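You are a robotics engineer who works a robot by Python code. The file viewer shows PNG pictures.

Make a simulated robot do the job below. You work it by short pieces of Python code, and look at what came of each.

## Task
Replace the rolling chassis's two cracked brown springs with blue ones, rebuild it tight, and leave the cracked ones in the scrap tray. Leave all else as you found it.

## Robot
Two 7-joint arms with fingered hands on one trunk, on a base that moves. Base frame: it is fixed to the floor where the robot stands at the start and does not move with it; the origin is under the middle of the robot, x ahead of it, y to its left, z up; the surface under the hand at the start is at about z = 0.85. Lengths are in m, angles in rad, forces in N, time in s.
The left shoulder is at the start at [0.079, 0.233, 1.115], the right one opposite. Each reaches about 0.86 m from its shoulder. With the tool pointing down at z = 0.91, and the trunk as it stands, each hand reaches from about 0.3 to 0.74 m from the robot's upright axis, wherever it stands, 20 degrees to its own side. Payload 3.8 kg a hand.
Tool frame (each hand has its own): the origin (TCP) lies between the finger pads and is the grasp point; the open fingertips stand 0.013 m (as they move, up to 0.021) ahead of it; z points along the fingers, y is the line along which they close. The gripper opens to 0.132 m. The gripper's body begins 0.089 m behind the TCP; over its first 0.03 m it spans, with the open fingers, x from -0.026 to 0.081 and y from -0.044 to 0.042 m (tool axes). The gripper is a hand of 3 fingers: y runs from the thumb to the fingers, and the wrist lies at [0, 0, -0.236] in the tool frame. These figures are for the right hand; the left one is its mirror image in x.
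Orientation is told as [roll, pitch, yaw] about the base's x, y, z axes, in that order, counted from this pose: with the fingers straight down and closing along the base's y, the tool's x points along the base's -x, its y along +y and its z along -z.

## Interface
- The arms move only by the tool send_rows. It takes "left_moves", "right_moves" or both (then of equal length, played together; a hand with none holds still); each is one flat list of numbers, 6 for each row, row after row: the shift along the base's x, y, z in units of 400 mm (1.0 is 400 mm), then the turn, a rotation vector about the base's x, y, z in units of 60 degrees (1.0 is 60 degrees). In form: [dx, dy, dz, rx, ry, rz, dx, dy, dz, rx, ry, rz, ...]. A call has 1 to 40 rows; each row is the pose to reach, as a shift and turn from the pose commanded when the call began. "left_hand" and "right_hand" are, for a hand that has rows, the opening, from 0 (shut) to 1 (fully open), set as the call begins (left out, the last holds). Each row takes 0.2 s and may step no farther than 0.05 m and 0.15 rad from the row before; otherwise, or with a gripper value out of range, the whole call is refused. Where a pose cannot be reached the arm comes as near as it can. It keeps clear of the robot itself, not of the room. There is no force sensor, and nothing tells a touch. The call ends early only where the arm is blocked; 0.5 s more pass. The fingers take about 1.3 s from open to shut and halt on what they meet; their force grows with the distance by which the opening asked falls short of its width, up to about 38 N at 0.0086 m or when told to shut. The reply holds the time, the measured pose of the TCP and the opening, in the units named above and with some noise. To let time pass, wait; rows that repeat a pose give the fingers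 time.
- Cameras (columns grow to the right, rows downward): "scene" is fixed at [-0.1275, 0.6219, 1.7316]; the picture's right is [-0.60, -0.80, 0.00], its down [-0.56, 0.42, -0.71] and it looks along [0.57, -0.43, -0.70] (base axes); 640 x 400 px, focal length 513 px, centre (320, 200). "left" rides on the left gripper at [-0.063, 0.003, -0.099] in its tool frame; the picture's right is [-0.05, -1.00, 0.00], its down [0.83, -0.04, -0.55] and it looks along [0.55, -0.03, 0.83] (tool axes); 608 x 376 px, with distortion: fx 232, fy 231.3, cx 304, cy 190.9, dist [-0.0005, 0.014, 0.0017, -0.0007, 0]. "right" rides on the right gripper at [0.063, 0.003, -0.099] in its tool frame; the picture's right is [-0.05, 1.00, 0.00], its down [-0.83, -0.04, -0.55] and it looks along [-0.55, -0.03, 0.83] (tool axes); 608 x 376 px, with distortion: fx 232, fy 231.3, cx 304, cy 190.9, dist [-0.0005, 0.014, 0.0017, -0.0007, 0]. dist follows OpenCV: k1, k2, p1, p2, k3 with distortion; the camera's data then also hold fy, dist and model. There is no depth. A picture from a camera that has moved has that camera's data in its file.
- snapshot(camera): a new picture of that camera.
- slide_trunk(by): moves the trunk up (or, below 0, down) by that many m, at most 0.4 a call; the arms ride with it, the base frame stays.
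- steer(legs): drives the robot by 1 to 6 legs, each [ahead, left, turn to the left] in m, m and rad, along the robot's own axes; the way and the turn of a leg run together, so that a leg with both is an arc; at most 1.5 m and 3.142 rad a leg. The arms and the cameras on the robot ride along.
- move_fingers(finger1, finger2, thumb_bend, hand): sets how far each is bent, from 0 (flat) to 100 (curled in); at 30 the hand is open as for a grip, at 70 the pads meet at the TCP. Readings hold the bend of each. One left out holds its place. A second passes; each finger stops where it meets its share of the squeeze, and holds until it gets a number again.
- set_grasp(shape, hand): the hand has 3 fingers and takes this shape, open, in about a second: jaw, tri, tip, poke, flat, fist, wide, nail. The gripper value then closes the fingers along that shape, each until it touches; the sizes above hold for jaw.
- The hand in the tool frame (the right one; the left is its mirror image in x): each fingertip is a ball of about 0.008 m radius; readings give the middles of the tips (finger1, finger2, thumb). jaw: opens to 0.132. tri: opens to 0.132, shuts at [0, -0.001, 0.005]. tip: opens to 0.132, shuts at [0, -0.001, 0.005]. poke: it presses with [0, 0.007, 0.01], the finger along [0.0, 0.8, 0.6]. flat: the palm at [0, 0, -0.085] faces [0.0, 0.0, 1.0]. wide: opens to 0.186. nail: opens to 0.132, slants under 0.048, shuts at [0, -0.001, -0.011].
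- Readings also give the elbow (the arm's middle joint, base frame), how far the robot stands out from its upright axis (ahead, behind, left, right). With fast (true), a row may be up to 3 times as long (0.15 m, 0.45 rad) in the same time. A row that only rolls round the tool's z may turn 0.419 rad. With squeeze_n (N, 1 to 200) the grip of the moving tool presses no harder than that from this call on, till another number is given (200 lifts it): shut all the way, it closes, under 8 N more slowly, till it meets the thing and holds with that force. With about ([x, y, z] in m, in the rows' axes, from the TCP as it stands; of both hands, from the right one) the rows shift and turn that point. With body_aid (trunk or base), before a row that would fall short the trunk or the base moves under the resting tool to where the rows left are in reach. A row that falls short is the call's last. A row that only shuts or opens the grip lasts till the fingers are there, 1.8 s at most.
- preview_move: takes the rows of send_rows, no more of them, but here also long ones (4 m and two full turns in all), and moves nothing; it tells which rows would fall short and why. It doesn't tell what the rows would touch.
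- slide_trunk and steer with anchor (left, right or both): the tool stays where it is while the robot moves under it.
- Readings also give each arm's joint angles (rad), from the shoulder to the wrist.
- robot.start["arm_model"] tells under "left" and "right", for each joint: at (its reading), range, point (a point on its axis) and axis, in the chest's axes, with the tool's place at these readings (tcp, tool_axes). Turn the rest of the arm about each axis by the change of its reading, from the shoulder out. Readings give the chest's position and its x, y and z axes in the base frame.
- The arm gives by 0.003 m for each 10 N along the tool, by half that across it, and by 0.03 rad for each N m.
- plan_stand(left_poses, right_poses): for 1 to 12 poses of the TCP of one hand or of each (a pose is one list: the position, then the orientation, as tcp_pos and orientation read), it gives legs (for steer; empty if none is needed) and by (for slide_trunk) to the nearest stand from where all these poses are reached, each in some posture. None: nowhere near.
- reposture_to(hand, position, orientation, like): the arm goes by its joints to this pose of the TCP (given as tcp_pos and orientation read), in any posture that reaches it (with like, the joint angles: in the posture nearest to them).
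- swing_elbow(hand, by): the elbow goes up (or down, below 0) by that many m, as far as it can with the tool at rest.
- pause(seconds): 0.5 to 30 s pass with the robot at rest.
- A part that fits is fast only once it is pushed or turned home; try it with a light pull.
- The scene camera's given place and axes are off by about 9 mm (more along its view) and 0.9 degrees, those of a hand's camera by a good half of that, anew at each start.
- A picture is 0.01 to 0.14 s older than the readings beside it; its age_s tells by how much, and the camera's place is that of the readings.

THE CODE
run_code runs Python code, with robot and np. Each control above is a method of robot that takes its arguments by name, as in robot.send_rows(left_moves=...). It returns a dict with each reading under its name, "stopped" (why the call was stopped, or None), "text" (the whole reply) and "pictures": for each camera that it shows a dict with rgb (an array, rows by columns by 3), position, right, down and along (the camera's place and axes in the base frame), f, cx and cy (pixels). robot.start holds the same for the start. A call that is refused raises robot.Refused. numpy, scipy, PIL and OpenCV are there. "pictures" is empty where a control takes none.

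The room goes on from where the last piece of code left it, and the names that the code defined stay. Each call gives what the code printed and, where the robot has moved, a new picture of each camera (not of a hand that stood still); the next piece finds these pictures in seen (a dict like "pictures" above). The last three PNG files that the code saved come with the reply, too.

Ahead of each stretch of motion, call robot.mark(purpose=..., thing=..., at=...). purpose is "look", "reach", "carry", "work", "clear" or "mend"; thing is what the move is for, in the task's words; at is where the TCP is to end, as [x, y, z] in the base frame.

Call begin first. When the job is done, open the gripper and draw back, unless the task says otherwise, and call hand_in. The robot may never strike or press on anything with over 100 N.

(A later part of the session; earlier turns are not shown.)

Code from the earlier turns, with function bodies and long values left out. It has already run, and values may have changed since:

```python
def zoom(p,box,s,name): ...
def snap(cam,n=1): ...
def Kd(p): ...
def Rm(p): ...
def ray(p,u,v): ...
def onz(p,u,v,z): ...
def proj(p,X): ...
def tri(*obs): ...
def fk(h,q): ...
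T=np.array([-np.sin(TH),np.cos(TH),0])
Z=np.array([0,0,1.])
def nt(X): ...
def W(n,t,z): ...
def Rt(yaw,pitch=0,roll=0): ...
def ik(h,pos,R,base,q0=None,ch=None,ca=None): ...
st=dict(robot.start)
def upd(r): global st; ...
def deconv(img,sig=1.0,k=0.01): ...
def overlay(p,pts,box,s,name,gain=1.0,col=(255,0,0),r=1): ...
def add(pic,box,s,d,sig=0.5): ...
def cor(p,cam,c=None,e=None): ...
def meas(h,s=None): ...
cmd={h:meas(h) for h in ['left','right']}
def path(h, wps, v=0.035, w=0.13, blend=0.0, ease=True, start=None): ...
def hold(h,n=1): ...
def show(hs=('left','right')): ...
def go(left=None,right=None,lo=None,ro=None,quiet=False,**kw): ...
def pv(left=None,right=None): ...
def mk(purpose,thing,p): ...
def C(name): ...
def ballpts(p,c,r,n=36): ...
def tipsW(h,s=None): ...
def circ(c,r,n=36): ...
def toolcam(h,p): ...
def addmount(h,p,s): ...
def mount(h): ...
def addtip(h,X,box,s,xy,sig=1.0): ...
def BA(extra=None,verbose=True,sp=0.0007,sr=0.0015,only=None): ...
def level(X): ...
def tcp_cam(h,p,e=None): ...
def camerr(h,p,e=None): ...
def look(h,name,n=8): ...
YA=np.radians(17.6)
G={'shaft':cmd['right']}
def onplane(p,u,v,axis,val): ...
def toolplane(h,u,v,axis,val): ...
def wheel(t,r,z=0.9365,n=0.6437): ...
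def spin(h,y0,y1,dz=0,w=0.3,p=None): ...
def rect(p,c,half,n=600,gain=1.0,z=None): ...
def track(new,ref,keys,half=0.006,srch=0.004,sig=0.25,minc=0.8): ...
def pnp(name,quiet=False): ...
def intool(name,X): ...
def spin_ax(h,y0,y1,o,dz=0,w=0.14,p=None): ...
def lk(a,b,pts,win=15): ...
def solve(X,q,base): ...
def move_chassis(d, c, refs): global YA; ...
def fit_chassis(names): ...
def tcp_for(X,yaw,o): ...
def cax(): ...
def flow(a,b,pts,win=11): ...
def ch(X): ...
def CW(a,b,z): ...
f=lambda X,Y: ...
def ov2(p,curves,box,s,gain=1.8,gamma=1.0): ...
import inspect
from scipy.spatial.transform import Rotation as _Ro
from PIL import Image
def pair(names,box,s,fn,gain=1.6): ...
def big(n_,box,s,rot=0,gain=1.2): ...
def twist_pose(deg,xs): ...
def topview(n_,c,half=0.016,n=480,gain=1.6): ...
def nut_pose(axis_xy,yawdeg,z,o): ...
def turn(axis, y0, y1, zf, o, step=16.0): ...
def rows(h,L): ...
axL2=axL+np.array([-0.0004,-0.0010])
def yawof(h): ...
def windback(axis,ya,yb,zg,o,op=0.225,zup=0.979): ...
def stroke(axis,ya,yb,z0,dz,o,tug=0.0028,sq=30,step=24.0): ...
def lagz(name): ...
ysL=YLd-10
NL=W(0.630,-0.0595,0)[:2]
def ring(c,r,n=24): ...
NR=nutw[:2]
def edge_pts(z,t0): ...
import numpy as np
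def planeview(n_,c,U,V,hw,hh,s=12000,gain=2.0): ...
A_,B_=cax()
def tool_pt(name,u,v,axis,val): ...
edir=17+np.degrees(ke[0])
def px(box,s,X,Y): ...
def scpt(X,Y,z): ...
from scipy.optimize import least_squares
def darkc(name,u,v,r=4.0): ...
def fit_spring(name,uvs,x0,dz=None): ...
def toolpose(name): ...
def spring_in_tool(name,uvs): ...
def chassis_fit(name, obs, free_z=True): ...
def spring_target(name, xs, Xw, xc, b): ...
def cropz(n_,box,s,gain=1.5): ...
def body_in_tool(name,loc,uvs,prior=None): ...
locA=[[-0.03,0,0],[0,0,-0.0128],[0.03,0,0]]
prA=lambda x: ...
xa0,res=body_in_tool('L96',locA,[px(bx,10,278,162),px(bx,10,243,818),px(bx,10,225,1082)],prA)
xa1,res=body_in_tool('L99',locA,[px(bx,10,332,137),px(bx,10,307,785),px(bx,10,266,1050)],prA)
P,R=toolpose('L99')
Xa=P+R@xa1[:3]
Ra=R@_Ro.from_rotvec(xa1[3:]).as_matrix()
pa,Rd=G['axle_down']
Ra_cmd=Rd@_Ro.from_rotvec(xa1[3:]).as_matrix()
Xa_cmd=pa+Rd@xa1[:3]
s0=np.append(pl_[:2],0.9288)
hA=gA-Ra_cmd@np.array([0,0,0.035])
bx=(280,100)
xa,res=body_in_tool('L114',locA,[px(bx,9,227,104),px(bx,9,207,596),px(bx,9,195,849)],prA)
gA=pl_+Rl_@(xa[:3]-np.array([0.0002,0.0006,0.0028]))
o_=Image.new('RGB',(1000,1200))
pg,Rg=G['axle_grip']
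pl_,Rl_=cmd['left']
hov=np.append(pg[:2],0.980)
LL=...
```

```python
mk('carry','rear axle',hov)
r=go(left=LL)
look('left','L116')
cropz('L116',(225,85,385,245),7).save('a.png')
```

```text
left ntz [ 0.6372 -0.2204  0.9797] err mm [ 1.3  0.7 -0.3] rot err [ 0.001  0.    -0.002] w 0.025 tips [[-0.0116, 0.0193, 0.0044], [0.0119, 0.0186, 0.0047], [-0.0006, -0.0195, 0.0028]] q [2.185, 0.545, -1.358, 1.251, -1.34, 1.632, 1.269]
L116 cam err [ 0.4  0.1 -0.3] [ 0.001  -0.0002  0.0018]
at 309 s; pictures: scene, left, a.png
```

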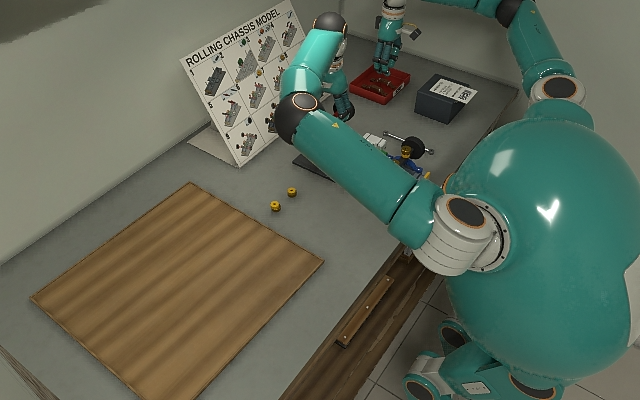

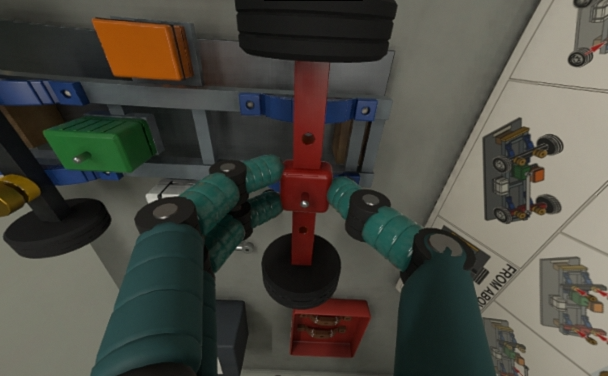

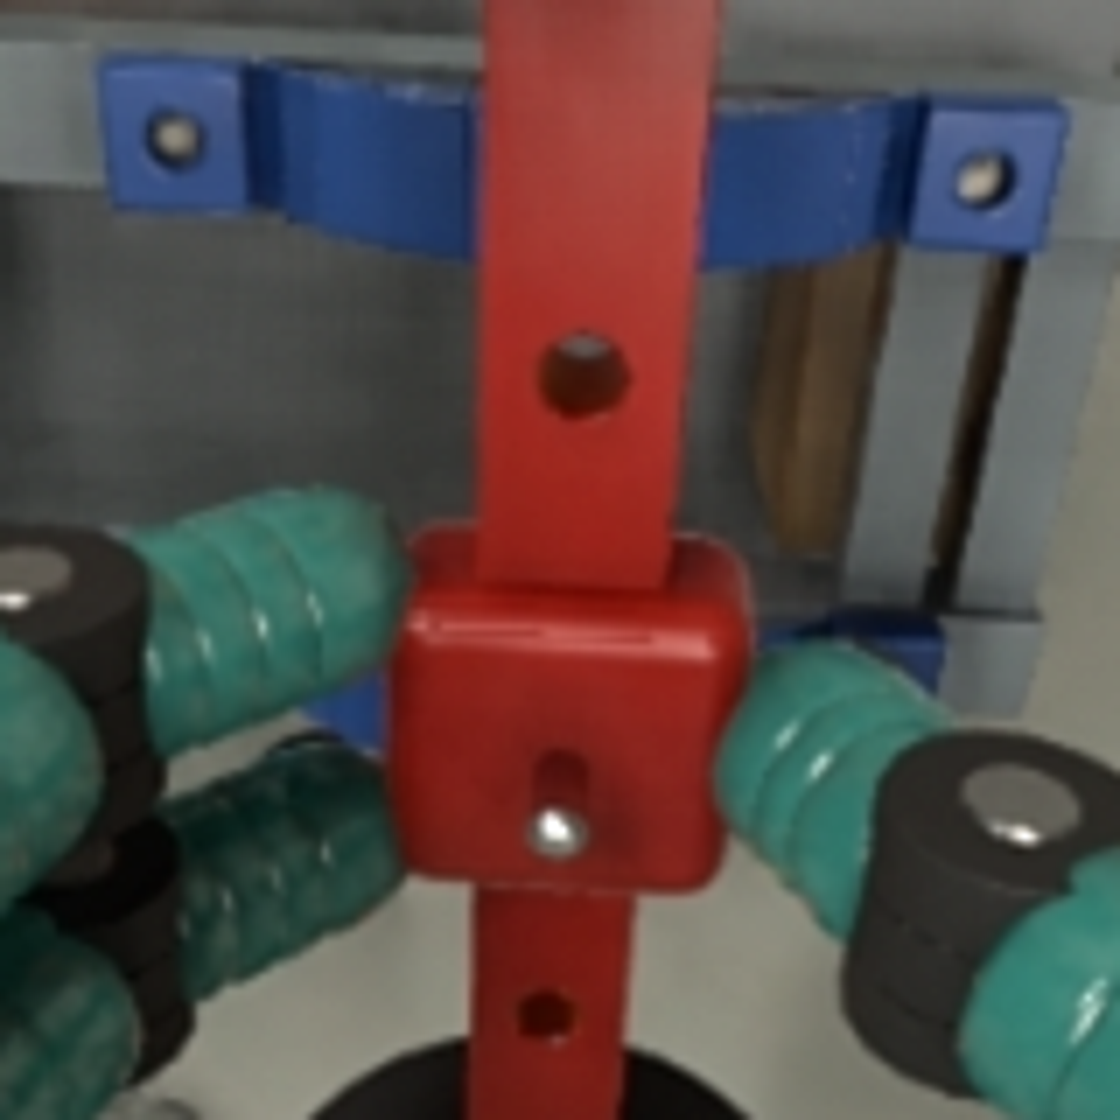

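```python
bx=(225,85)
xa,res=body_in_tool('L116',locA,[px(bx,7,584,376),px(bx,7,555,831),px(bx,7,546,1014)],prA); print('held',np.round(xa[:3]*1e3,2),np.round(np.degrees(xa[3:]),2),res)
obs=[((-0.04,0.03,0.9183),px(bx,7,176,138)),((0.04,0.03,0.9183),px(bx,7,980,180)),((-0.14,0,0.9545),(77.5,160.0)),((-0.16,0.03,0.9185),(67,93))]
o_=Image.new('RGB',(1200,700))
o_.paste(cropz('L116',(55,80,105,170),7),(0,0)); o_.paste(cropz('L95',(220,100,400,140),4),(400,0)); o_.save('a.png')
xc,res,Xw=chassis_fit('L116',obs); print(np.round(xc[:3]*1e3,2),np.degrees(xc[3]),res)
def axle_err(name,xa,Xw):
    P,R=toolpose(name); Ra=R@_Ro.from_rotvec(xa[3:]).as_matrix()
    out=[]
    for s,b in ((-1,0.03),(1,-0.03)):
        h=P+R@xa[:3]+Ra@np.array([s*0.03,0,0.01]); d=Xw((0,b,0.9615))-h; out.append([d@A_,d@B_,d[2]])
    return np.array(out)
print(np.round(axle_err('L116',xa,Xw)*1e3,2))
# the same measure when the axle sat on the studs
obs0=[((-0.04,0.03,0.9183),px((220,20),4,68,398)),((0.04,0.03,0.9183),px((220,20),4,634,425)),((-0.16,0.03,0.9185),(12.5,101.5))]
xc0,res,Xw0=chassis_fit('L94',obs0); print(np.round(xc0[:3]*1e3,2),np.degrees(xc0[3]),res); print(np.round(axle_err('L94',xa0,Xw0)*1e3,2))
```

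```text
held [0.84 0.3  3.62] [2.25 0.58 0.03] [ 0.   -0.01 -0.    0.02  0.   -0.02]
[ 0.02 -0.12 -0.57] -0.07756667568555453 [-0.17 -0.07  0.19  0.12  0.03 -0.29 -0.05  0.28]
[[-0.37  0.02 -4.87]
 [-0.51  0.02 -5.42]]
[-1.91 -0.18 -3.38] -0.6413991882445954 [ 1.86 -1.22 -1.08  0.39 -0.7   0.85]
[[ 0.48 -0.36 27.14]
 [-0.13 -0.36 26.73]]
at 309 s; pictures: a.png
```

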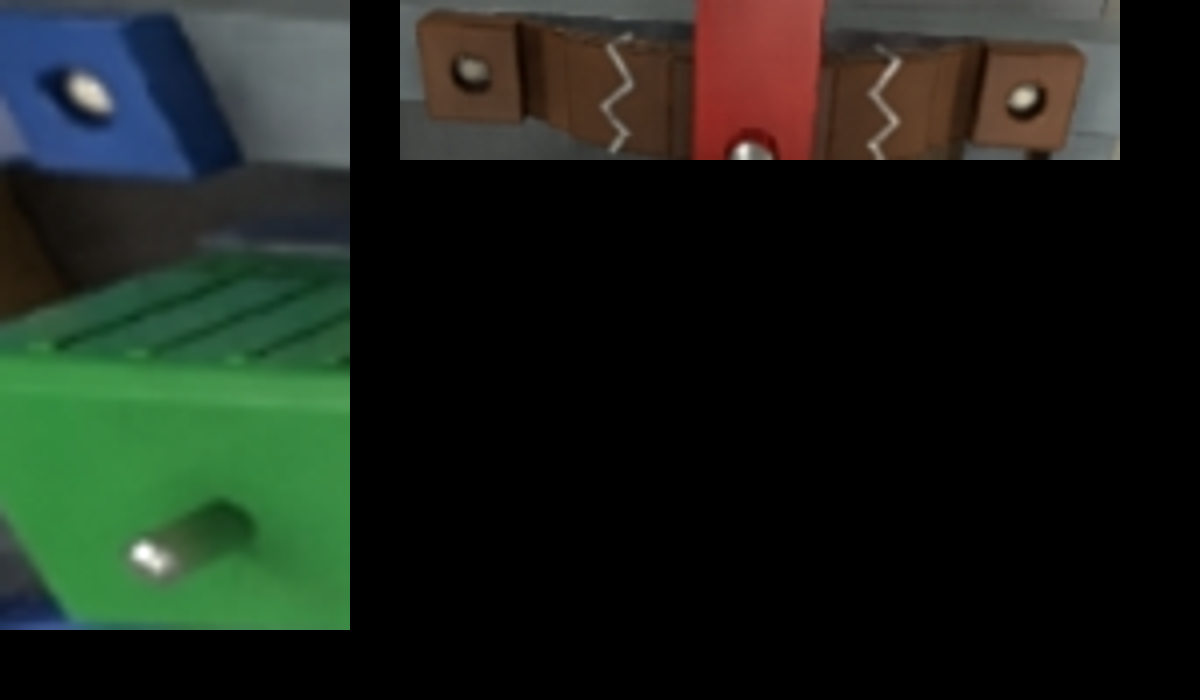

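```python
pl_,Rl_=cmd['left']
Rn=Rl_@_Ro.from_rotvec([np.radians(-1.2),0,0]).as_matrix()
piv=np.array([0,0,0.0136]); q=pl_+Rl_@piv-Rn@piv+A_*-0.0004
LL=[(np.append(q[:2],z),Rn) for z in (0.977,0.974,0.971,0.968,0.964)]
mk('carry','rear axle',LL[-1][0])
r=go(left=LL)
look('left','L117')
cropz('L117',(225,85,385,265),6).save('a.png')
```

```text
left ntz [ 0.6365 -0.2207  0.9641] err mm [0.7 0.4 0.1] rot err [-0.002 -0.005 -0.001] w 0.0252 tips [[-0.0116, 0.0193, 0.0044], [0.0119, 0.0186, 0.0047], [-0.0006, -0.0195, 0.0028]] q [2.157, 0.536, -1.365, 1.246, -1.344, 1.614, 1.26]
L117 cam err [ 0.  -0.  -0.3] [ 0.0024 -0.0033 -0.0003]
at 311 s; pictures: scene, left, a.png
```

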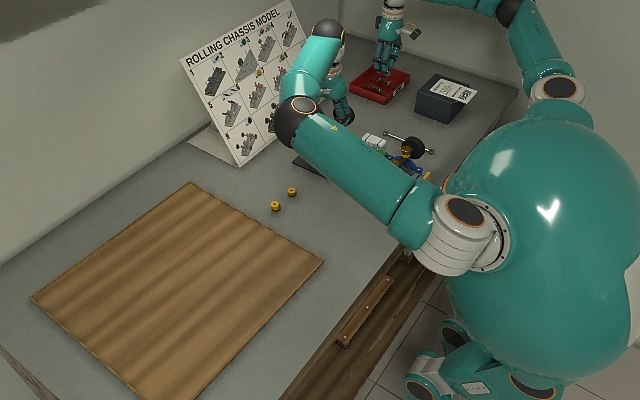

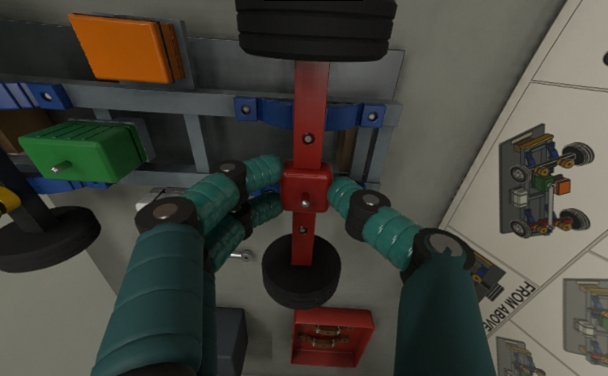

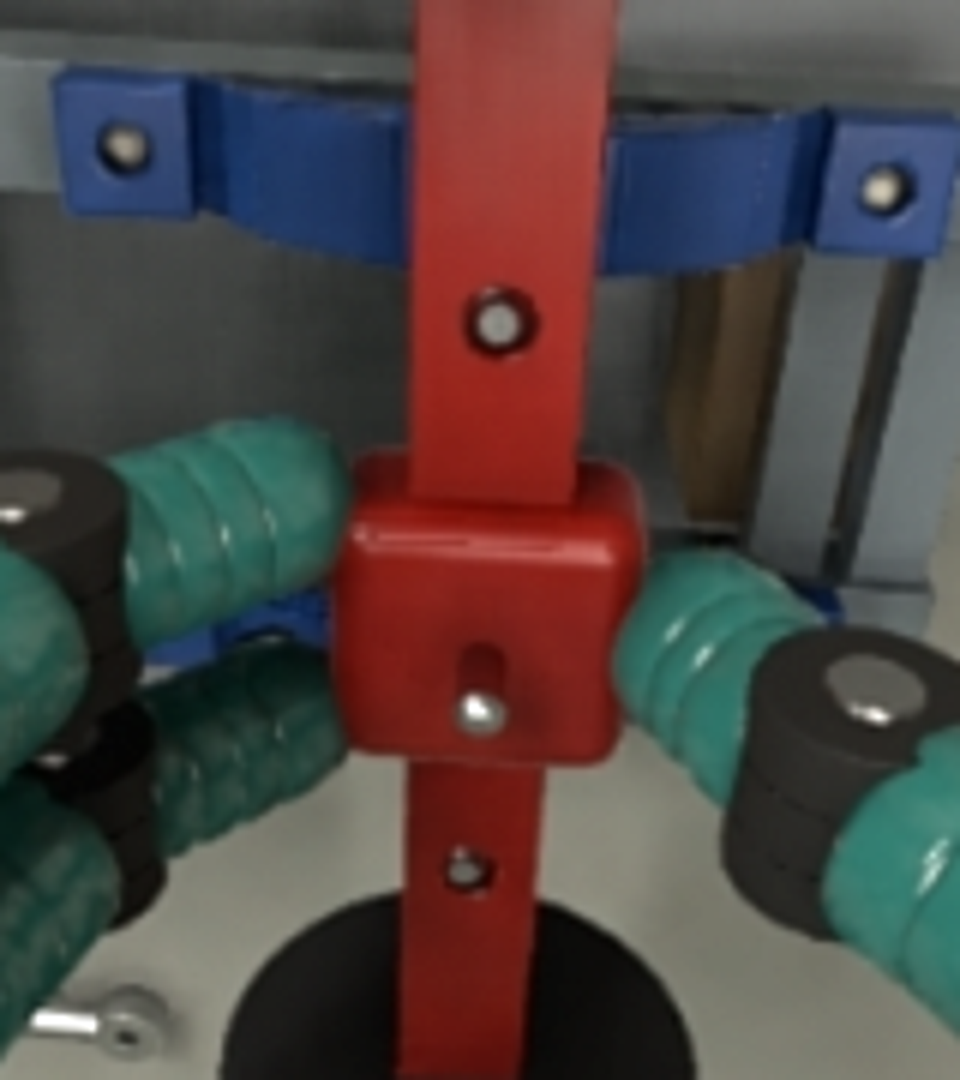

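```python
pl_,Rl_=cmd['left']
LL=[(np.append(pl_[:2],z),Rl_) for z in (0.957,0.950,0.946,0.943,0.9405)]
mk('carry','rear axle',LL[-1][0])
r=go(left=LL)
look('left','L118')
pair(['L94','L118'],(220,60,400,280),4,'a.png',gain=1.5)
```

```text
left ntz [ 0.6357 -0.2215  0.9438] err mm [-0.1 -0.4  3.3] rot err [ 0.001  0.    -0.002] w 0.0255 tips [[-0.0116, 0.0193, 0.0044], [0.0123, 0.0193, 0.0043], [-0.0006, -0.0195, 0.0028]] q [2.128, 0.527, -1.379, 1.255, -1.363, 1.587, 1.265]
L118 cam err [ 1.2 -1.5  3. ] [ 0.0015 -0.0005  0.0002]
at 312 s; pictures: scene, left, a.png
```

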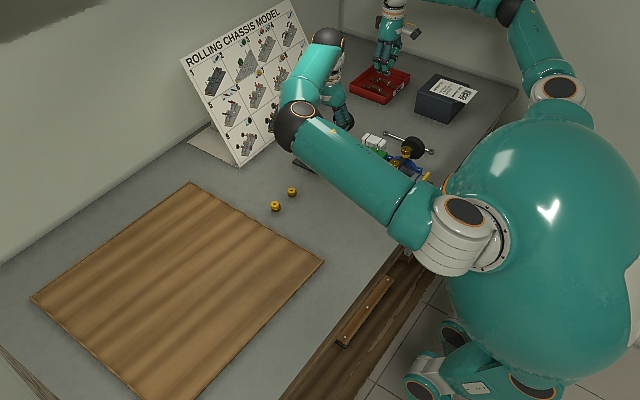

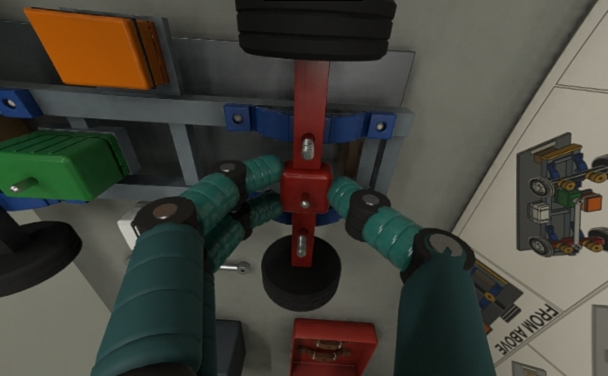

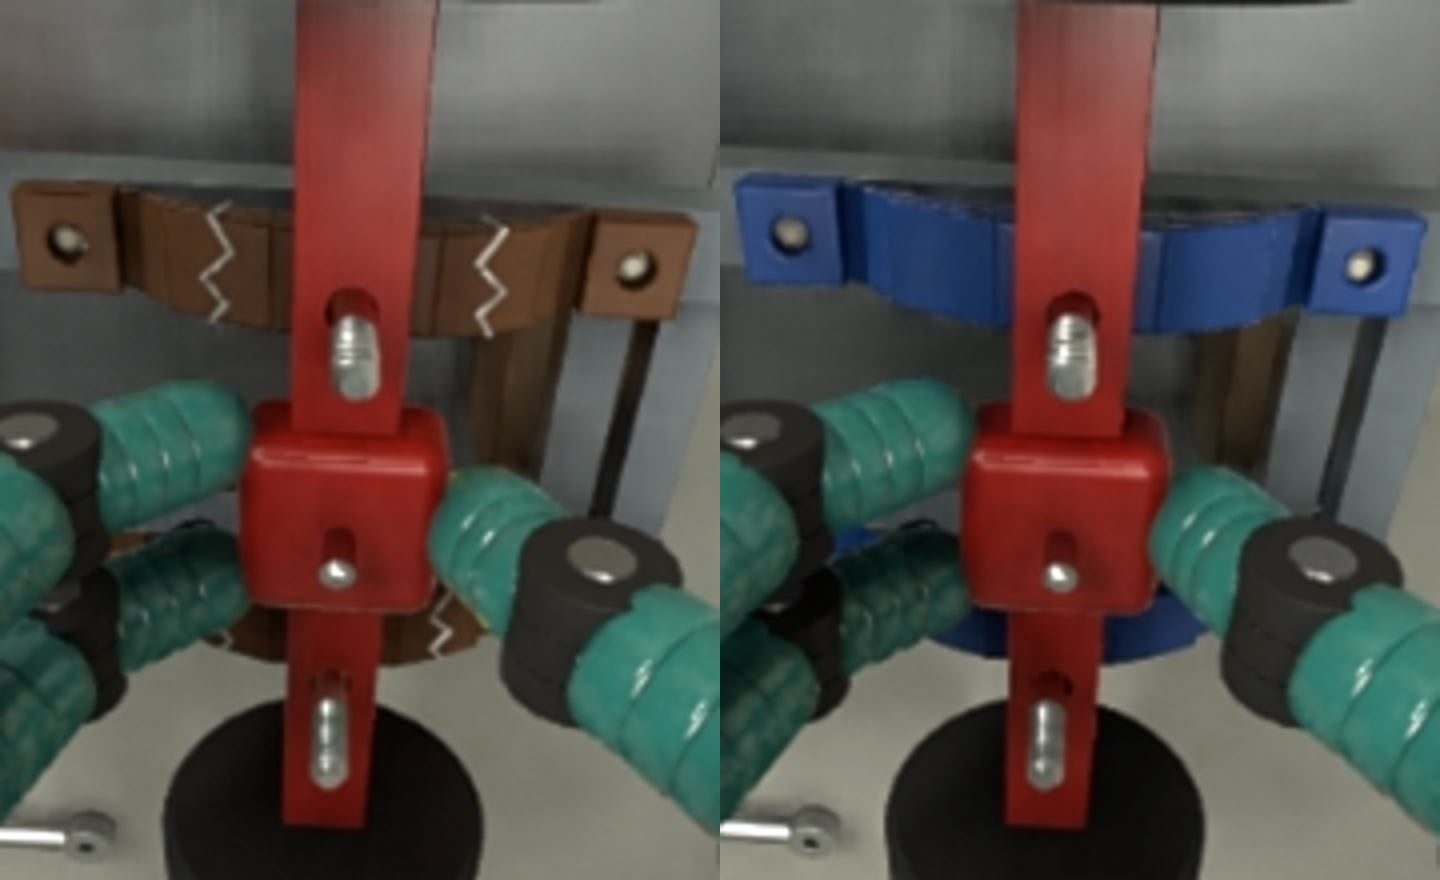

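```python
pl_,Rl_=cmd['left']; s0=np.append(pl_[:2],0.9442)
ps_,Rs_=G['spL_down']; hS=np.append(ps_[:2],0.902)
LL=[(s0,Rl_),(s0+Z*0.001,Rl_),(s0+Z*0.007,Rl_)]
LL+=path('left',[(np.append(s0[:2],0.985),Rs_,0.018),(np.append(ps_[:2],0.985)+T*-0.015,Rs_,0.04),(hS,Rs_,0.028)],blend=0.02,start=LL[-1])
mk('reach','left rear spacer',hS)
r=go(left=LL,lo=0.27)
look('left','L119')
spL=np.append(NL,0.8768); spR=np.append(NR,0.8768)
print(np.round(intool('L119',spL)*1e3,1))
Image.fromarray(np.hstack([topview('L119',spL),topview('L119',spR)])).save('b.png')
```

```text
left ntz [ 0.6344 -0.0575  0.9012] err mm [ 1.6  0.1 -0.8] rot err [-0.     0.002  0.001] w 0.0356 tips [[-0.0126, 0.0251, 0.0053], [0.0121, 0.0253, 0.0049], [-0.0001, -0.0275, 0.0038]] q [1.97, 0.997, -1.396, 1.691, -1.429, 1.496, 1.203]
L119 cam err [ 2.  -1.5 -1.1] [-0.0007  0.0003  0.0019]
[ 0.2  4.8 24.1]
at 315 s; pictures: scene, left, b.png
```

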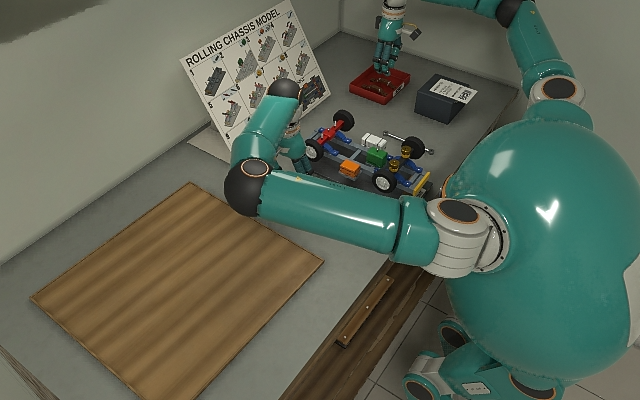

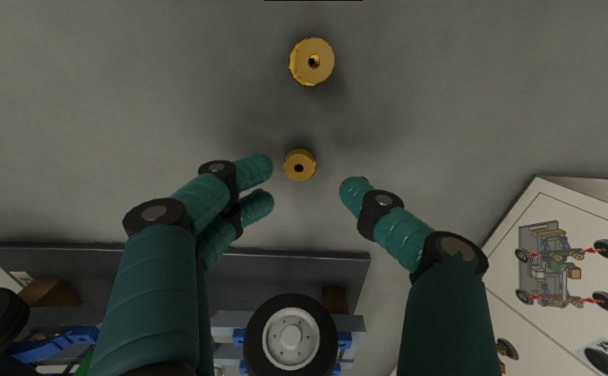

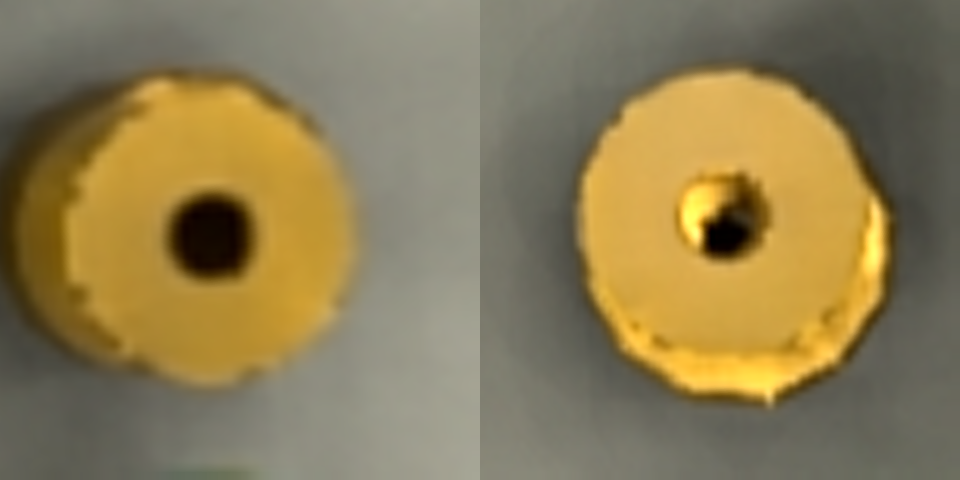

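```python
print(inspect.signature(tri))
def tri2(obs):
    A=np.zeros((3,3)); b=np.zeros(3)
    for n_,uv in obs:
        o_,d=ray(C(n_),*uv); M=np.eye(3)-np.outer(d,d); A+=M; b+=M@o_
    X=np.linalg.solve(A,b)
    return X,[np.round(np.array(proj(C(n_),X)).ravel()-uv,2) for n_,uv in obs]
oL=[('L119',darkc('L119',298.5,168,6)),('L113',darkc('L113',129.5,138.3,6)),('L112',darkc('L112',154,125,5.5)),('L106',darkc('L106',48.5,137,6.5)),('L105',darkc('L105',84,123.7,6))]
print([np.round(u,1) for _,u in oL]); X,res=tri2(oL); print(np.round(nt(X),4),res); spL=X
oR=[('L119',(314,61.5)),('L113',darkc('L113',41,124,6.5)),('L112',darkc('L112',79,114.5,5.5)),('L111',darkc('L111',108,104.5,5))]
X,res=tri2(oR); print(np.round(nt(X),4),res); spR=X
print(np.round(intool('L119',spL)*1e3,1))
```

```text
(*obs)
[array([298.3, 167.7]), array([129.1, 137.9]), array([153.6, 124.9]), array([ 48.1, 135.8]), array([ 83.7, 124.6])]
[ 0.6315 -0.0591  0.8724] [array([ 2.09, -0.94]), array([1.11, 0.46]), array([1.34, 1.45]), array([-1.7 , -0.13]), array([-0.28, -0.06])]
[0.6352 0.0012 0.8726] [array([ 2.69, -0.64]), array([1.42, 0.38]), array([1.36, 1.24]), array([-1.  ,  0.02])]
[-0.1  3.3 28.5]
at 315 s; pictures: none, as the robot has not moved
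```

```python
X=onz(C('L119'),298.3,167.7,0.8725); it=intool('L119',X); print(np.round(it*1e3,1))
pl_,Rl_=cmd['left']
g=pl_+Rl_@(it-np.array([-0.0003,0.003,0.0022]))
LL=path('left',[(g+Z*0.008,Rl_,0.011),(g,Rl_,0.008)])
mk('reach','left rear spacer',g)
go(left=LL,lo=0.225)
look('left','L120')
r=go(left=hold('left',3),lo=0.02,squeeze_n=14)
look('left','L121')
pair(['L120','L121','L87'],(274,150,330,215),9,'a.png',gain=1.8)
```

```text
[ 0.7  4.7 28.4]
left ntz [ 0.6309 -0.0604  0.8737] err mm [-0.3 -1.8 -2.1] rot err [0.    0.    0.001] w 0.0293 tips [[-0.0119, 0.0232, 0.005], [0.0124, 0.0233, 0.005], [0.0004, -0.0244, 0.0042]] q [1.946, 0.986, -1.436, 1.707, -1.457, 1.44, 1.218]
L120 cam err [ 0.3 -1.5 -1.1] [-0.0008  0.0007  0.0025]
left ntz [ 0.6307 -0.0603  0.8738] err mm [-0.5 -1.7 -2. ] rot err [0.    0.    0.001] w 0.0111 tips [[-0.0115, 0.0144, 0.0049], [0.0116, 0.0097, 0.0045], [-0.0006, -0.0118, 0.0025]] q [1.946, 0.986, -1.436, 1.709, -1.459, 1.44, 1.218]
L121 cam err [ 0.1 -1.5 -0.8] [-0.0007 -0.      0.0025]
at 318 s; pictures: scene, left, a.png
```

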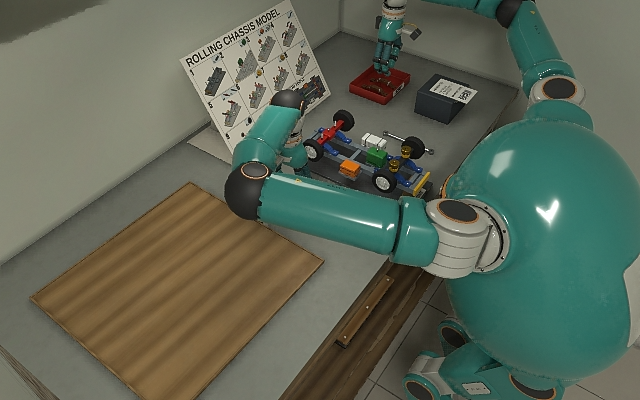

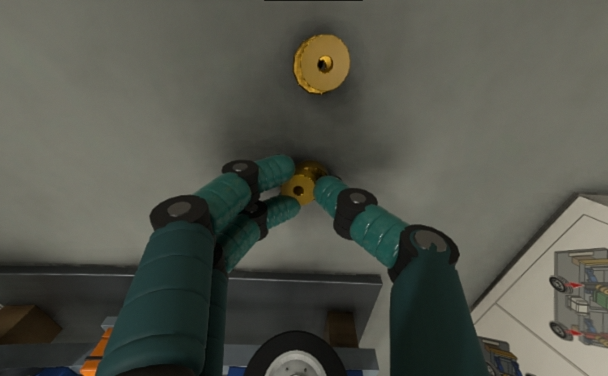

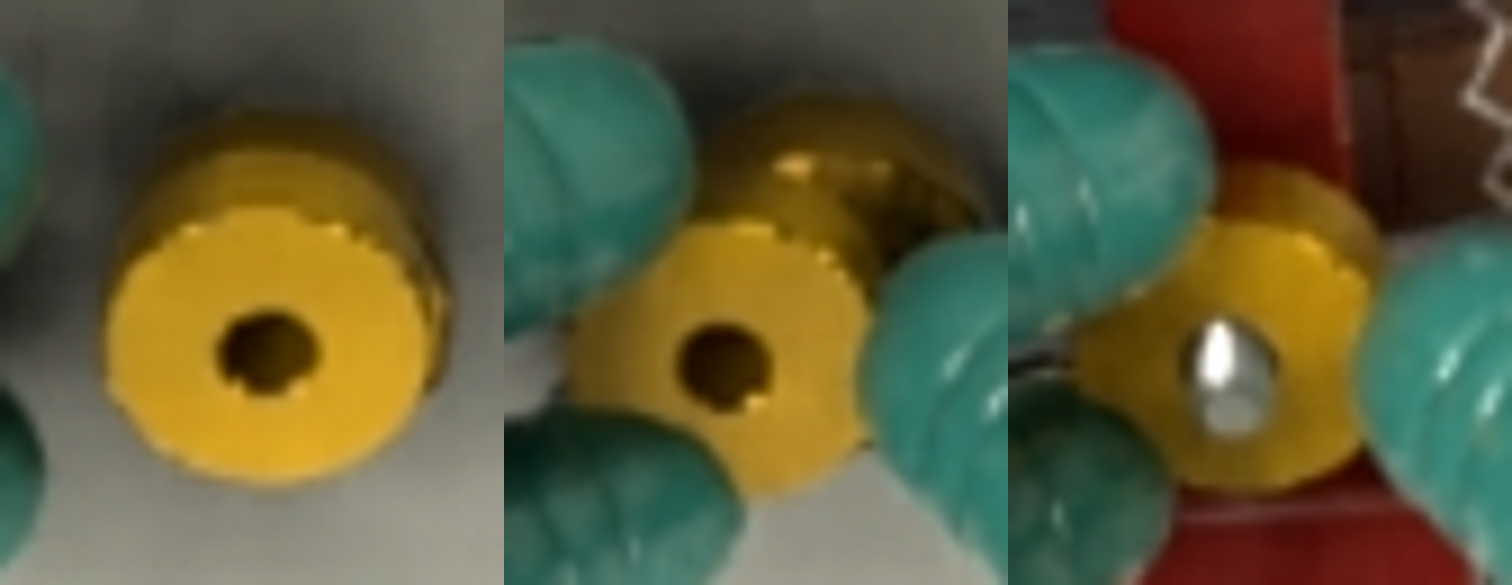

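```python
o_=Image.new('RGB',(1600,900))
o_.paste(cropz('L121',(272,155,332,222),13,2.0),(0,0)); o_.paste(cropz('L88',(272,155,332,222),13,2.0),(800,0)); o_.save('a.png')
for uv,nm in (((297.7,190.3),'hole'),): print(nm,[np.round(toolplane('left',*uv,2,z)*1e3,1) for z in (0.001,0.003,0.005)])
print(st['left_bend'])
```

```text
hole [array([-0.2,  4.3,  1. ]), array([1.1, 4.3, 3. ]), array([2.5, 4.3, 5. ])]
[66.0, 69.0, 67.0]
at 318 s; pictures: a.png
```

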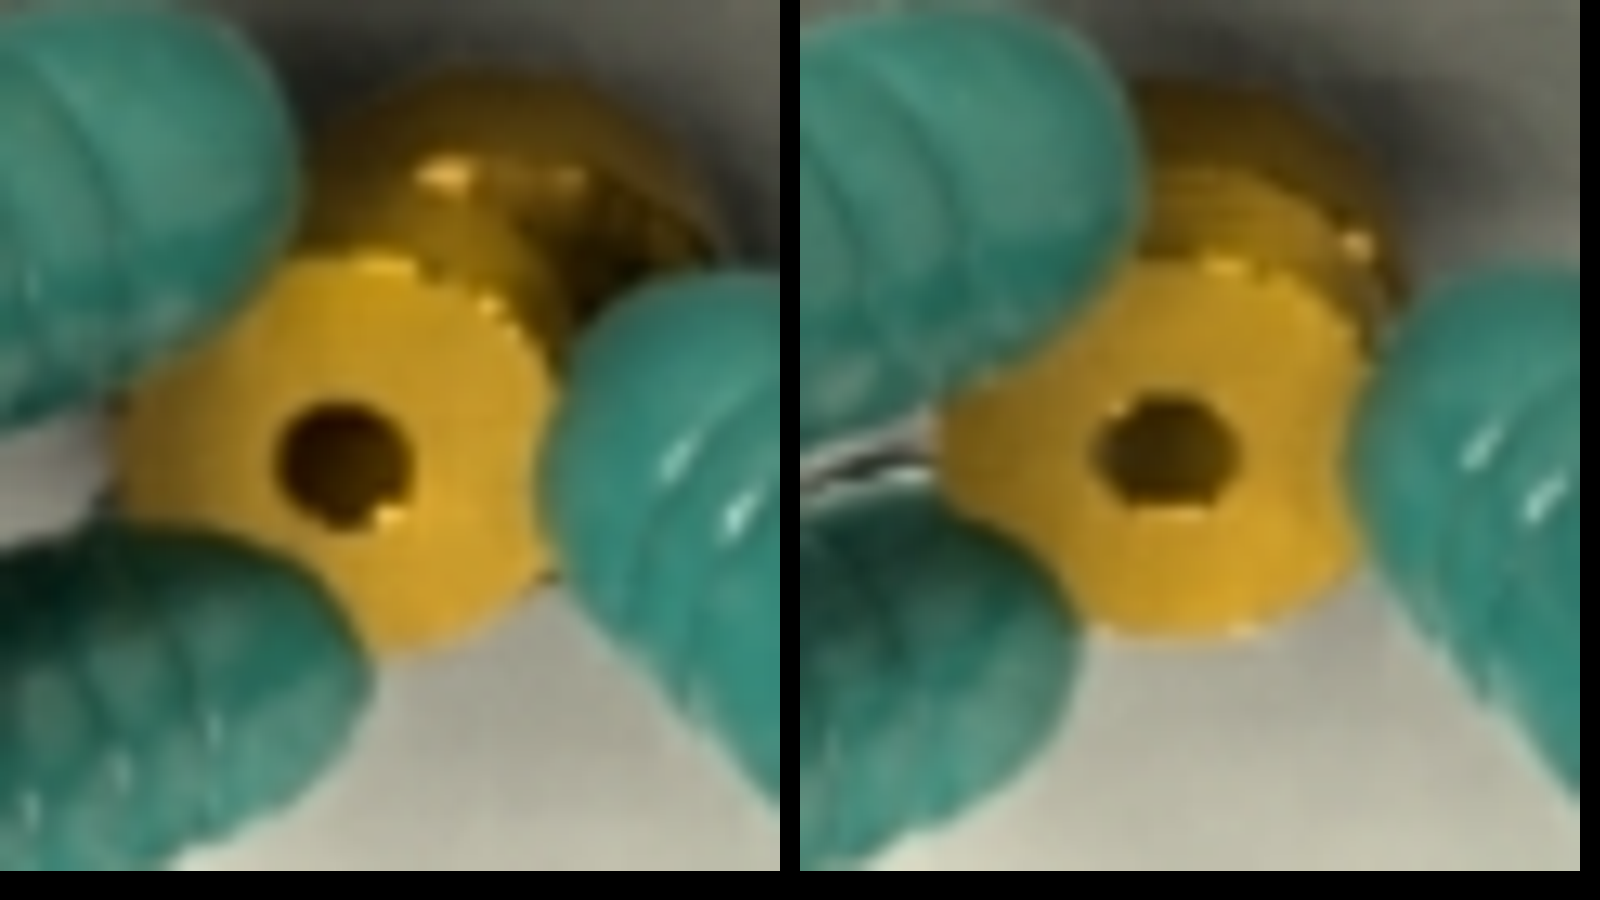

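```python
oS=(-0.0005,0.0043)
studL_cmd=axL2+np.array([0.0008,0.0003]); studR_cmd=studL_cmd-B_[:2]*0.06
pl_,Rl_=cmd['left']
hp,hR=nut_pose(studL_cmd,ysL,0.9765,oS)
LL=[(pl_+Z*0.005,Rl_)]
LL+=path('left',[(np.append(pl_[:2],0.975),Rl_,0.03),(hp+Z*0.018+T*0.06,hR,0.035),(hp+Z*0.012,hR,0.03),(hp,hR,0.012)],blend=0.015,start=LL[-1])
mk('carry','left rear spacer',hp)
r=go(left=LL)
look('left','L122')
cropz('L122',(225,120,385,270),7).save('a.png')
```

```text
left ntz [ 0.6402 -0.1932  0.9763] err mm [ 0.4 -0.4 -0.2] rot err [-0.002  0.002 -0.   ] w 0.0107 tips [[-0.0115, 0.0144, 0.0049], [0.0116, 0.0097, 0.0045], [-0.0006, -0.0118, 0.0025]] q [2.161, 0.623, -1.36, 1.328, -1.34, 1.621, 1.087]
L122 cam err [-0.6 -0.4 -1.4] [-0.0012  0.0025  0.0051]
at 320 s; pictures: scene, left, a.png
```

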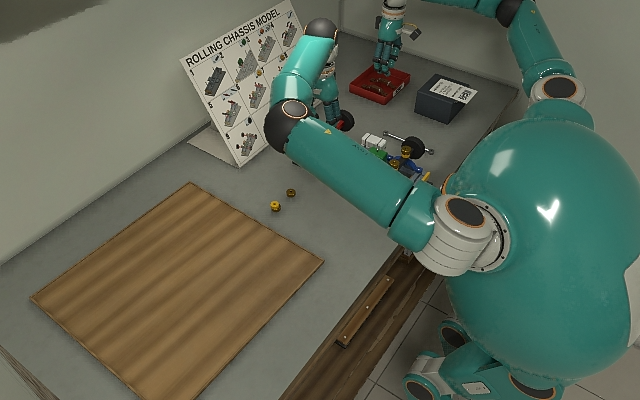

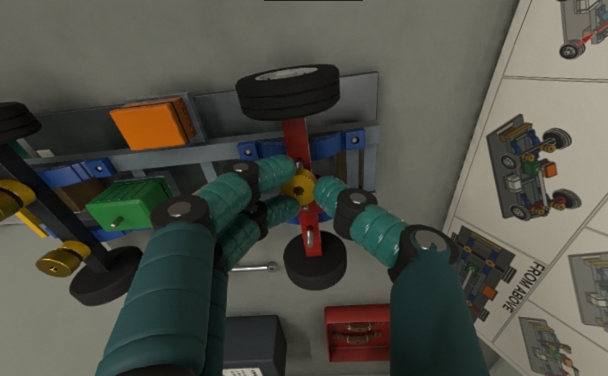

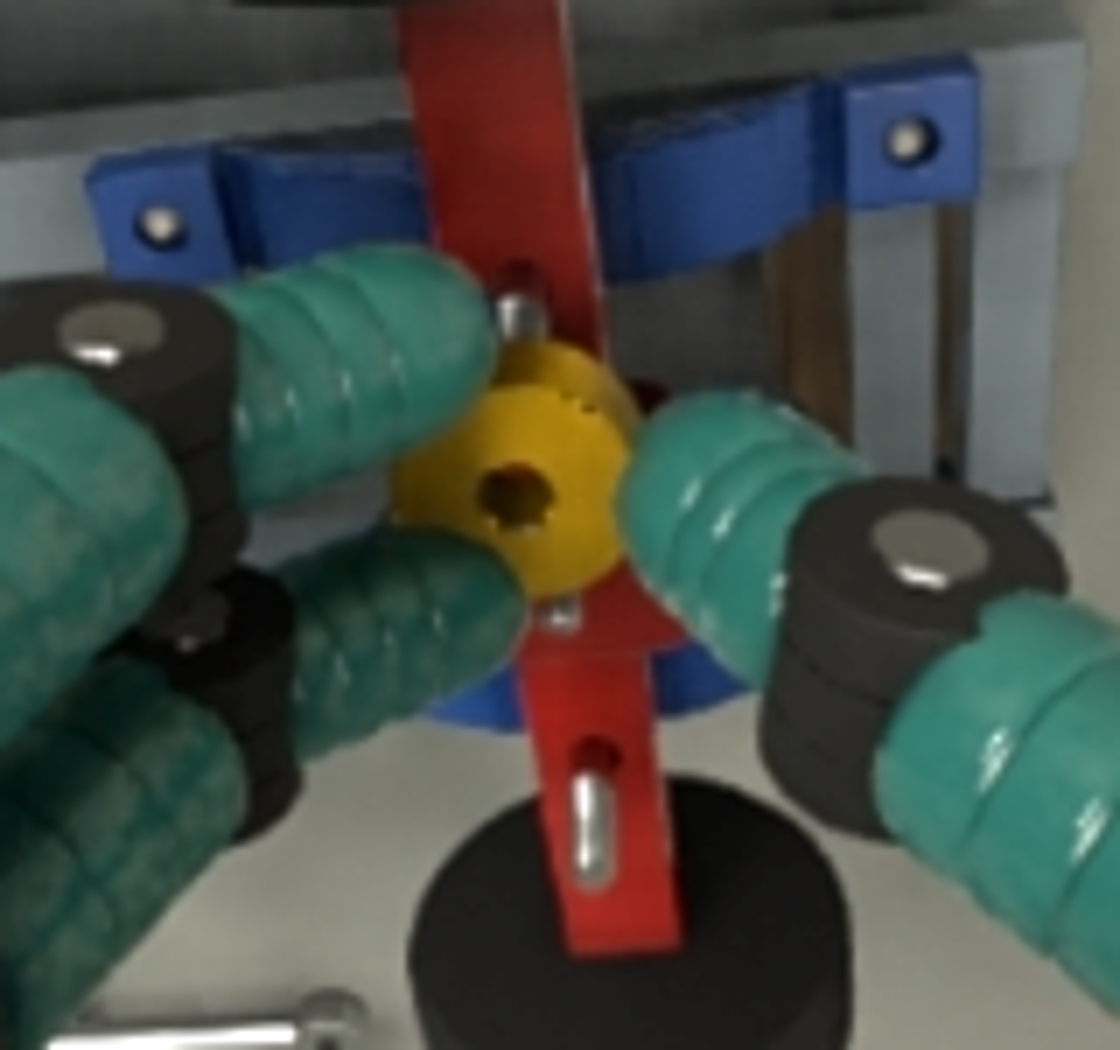

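```python
look('left','L122b',24)
cropz('L122b',(276,156,324,214),20,2.0).save('a.png')
```

```text
L122b cam err [-0.6 -0.4 -1.4] [-0.0012  0.0025  0.0051]
at 320 s; pictures: a.png
```

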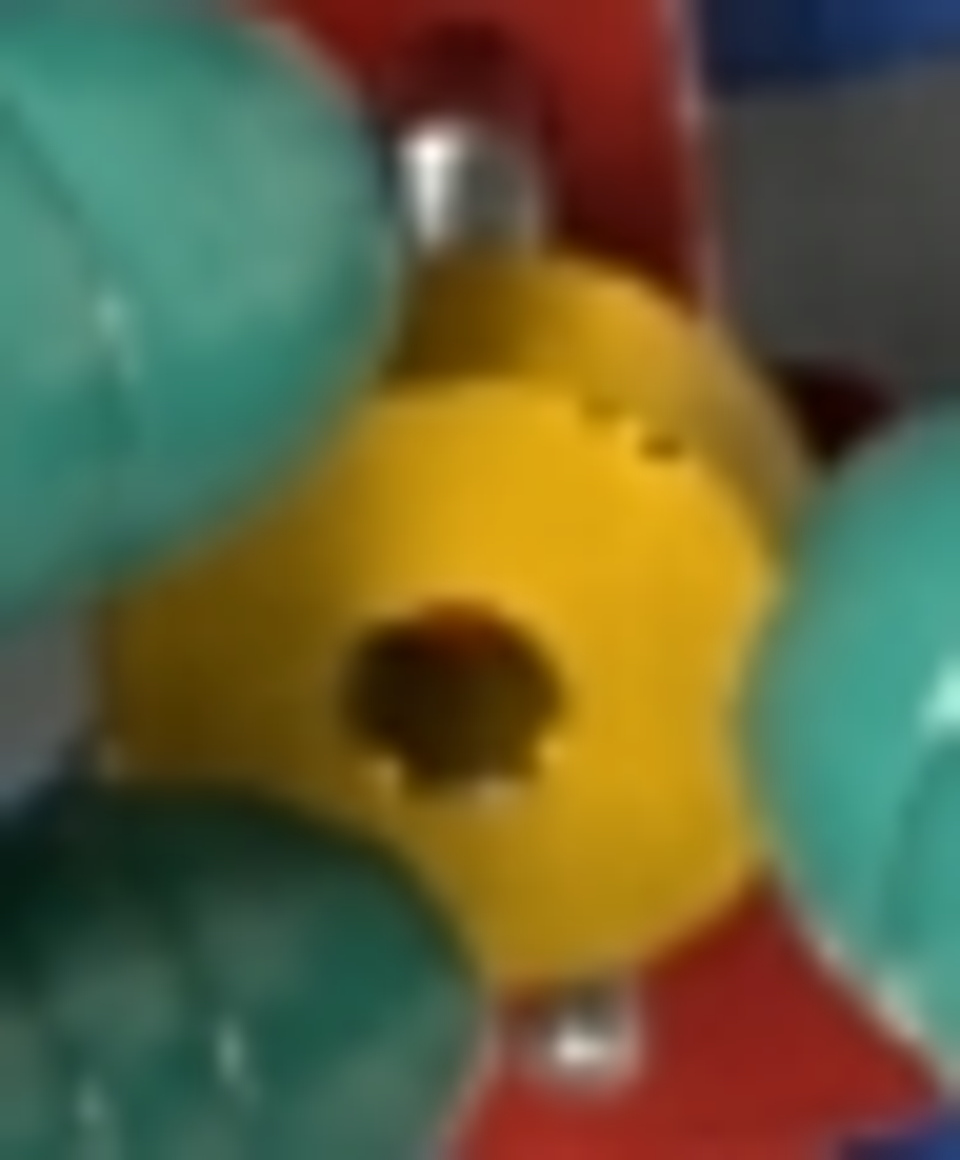

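```python
def cyl_fit(name,top,bot,hole,Rr=0.010,h=0.0083,x0=(0,0.004,0.002),wz=0.0):
    p=C(name); P,R=toolpose(name)
    def rad(uv,c,n):
        o_,d=ray(p,*uv); o_=R.T@(o_-P); d=R.T@d; X=o_+d*((c-o_)@n)/(d@n); return X-c
    def f(x):
        n=_Ro.from_rotvec([x[3],x[4],0]).apply([0,0,1.0]); c=x[:3]
        r=[np.linalg.norm(rad(u,c,n))-Rr for u in top]+[np.linalg.norm(rad(u,c+n*h,n))-Rr for u in bot]+list(rad(hole,c,n)[:2]*2)
        return np.array(r)*1e3
    s=least_squares(lambda x:np.r_[f(x),wz*(x[2]-x0[2])*1e3],[*x0,0,0],x_scale=[1e-3]*3+[1e-2]*2)
    n=_Ro.from_rotvec([s.x[3],s.x[4],0]).apply([0,0,1.0])
    return s.x[:3],n,np.round(f(s.x),2)
bx=(276,156); P20=lambda L_:[px(bx,20,*u) for u in L_]
c_,n_s,res=cyl_fit('L122b',P20([(460,377),(580,398),(680,450),(770,570),(760,875),(640,962),(520,995),(98,650),(100,720)]),P20([(430,262),(530,250),(620,272),(700,325),(760,390),(808,470)]),px(bx,20,455,697))
print(np.round(c_*1e3,2),np.round(np.degrees(n_s[:2]),1),res)
b1=(225,120)
obs=[((-0.04,0.03,0.9183),px(b1,7,160,222)),((0.04,0.03,0.9183),px(b1,7,906,140)),((0,-0.03,0.9615),px(b1,7,592,878)),((0,0,0.9545),px(bx,20,580,1035)),((0,0.03,0.9415),px(bx,20,467,95))]
xc,res,Xw=chassis_fit('L122b',obs); print(np.round(xc[:3]*1e3,2),np.degrees(xc[3]),res)
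print('stud tip in tool',np.round(intool('L122b',Xw((0,0.03,0.9615)))*1e3,2),' hole bottom',np.round((c_+n_s*0.0083)*1e3,2))
```

```text
[1.42 3.99 3.4 ] [ 4.6 -5.1] [-0.1   0.05  0.12 -0.21  0.15 -0.06 -0.06  0.05  0.13 -0.34  0.12  0.22
  0.03 -0.1  -0.02 -0.04 -0.05]
[-0.14  1.13 -1.1 ] 0.007003686531345301 [ 0.06  0.3   0.09  0.18  0.07  0.13 -0.25  0.    0.05 -0.53]
stud tip in tool [-1.88  4.59 14.74]  hole bottom [ 2.09  3.25 11.64]
at 320 s; pictures: none, as the robot has not moved
```

```python
pl_,Rl_=cmd['left']
hb=np.array([0.0014,0.0033,0.0106]); tip=intool('L122b',Xw((0,0.03,0.9615)))
Rn=Rl_@_Ro.from_rotvec(np.radians([-5.1,-4.6,0])*0.7).as_matrix()
tipw=pl_+Rl_@tip
def at_h(dz): return (tipw-Rn@hb+Z*dz,Rn)
LL=[at_h(d) for d in (0.004,0.002,0.0,-0.002,-0.004,-0.0065)]
print([np.round((q-pl_)*1e3,1) for q,_ in LL[::5]])
mk('carry','left rear spacer',LL[-1][0])
r=go(left=LL)
look('left','L123')
pair(['L122b','L123'],(276,156,324,214),14,'a.png',gain=2.0)
```

```text
[array([-1. ,  2.6, -0.3]), array([ -1. ,   2.6, -10.8])]
left ntz [ 0.6406 -0.1903  0.9684] err mm [ 1.  -0.3  2.7] rot err [-0.002 -0.003  0.003] w 0.0107 tips [[-0.0119, 0.0131, 0.0048], [0.0116, 0.0097, 0.0045], [-0.0006, -0.0118, 0.0025]] q [2.164, 0.567, -1.384, 1.23, -1.321, 1.686, 1.044]
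L123 cam err [ 0.8 -2.1  3.4] [ 0.0012 -0.0029  0.0039]
at 322 s; pictures: scene, left, a.png
```

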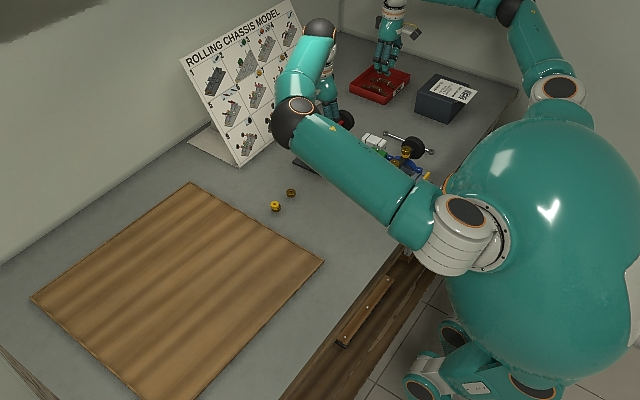

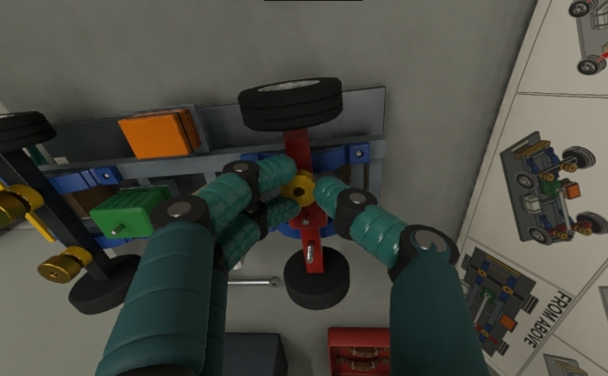

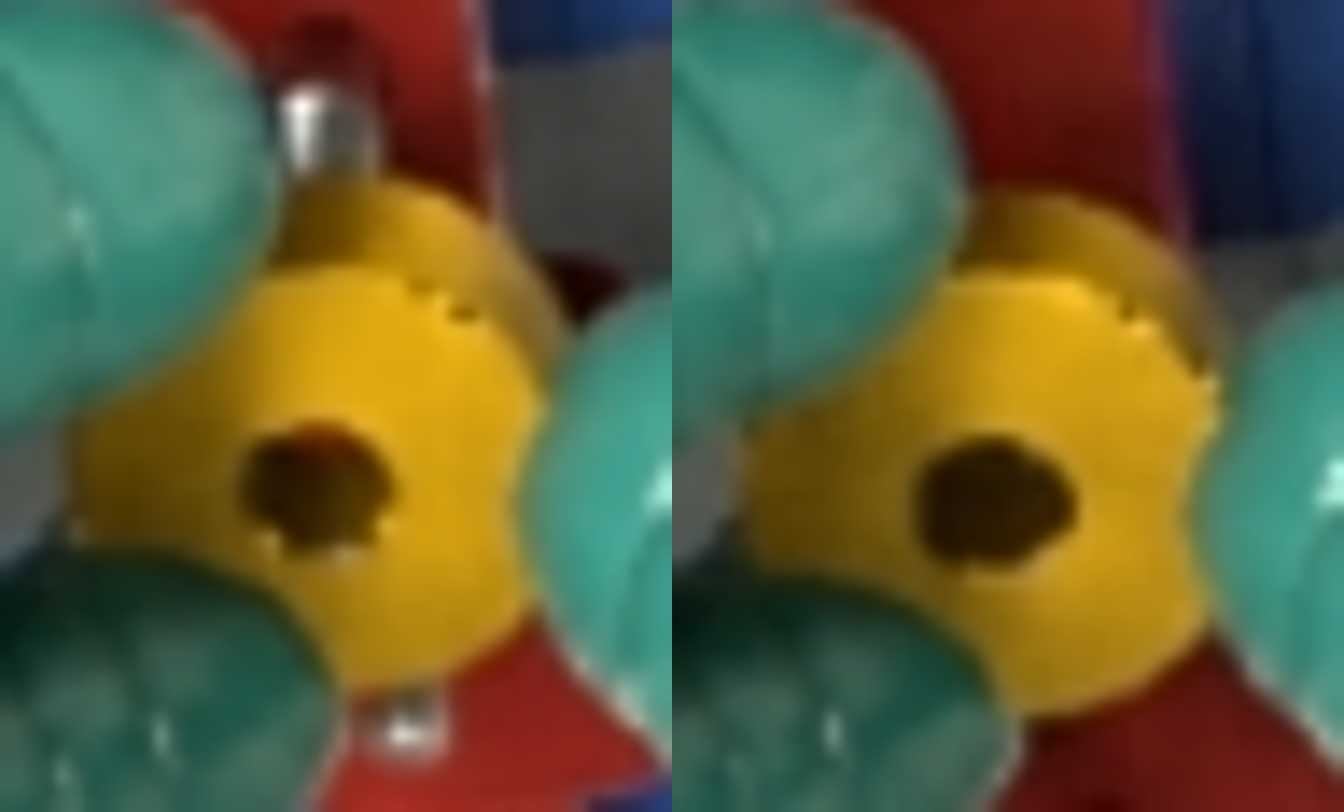

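```python
cropz('L123',(225,120,385,275),7).save('a.png')
cropz('L123',(276,156,324,214),20,2.0).save('b.png')
cropz('L86',(225,120,385,275),7).save('c.png')
```

```text
at 322 s; pictures: a.png, b.png, c.png
```

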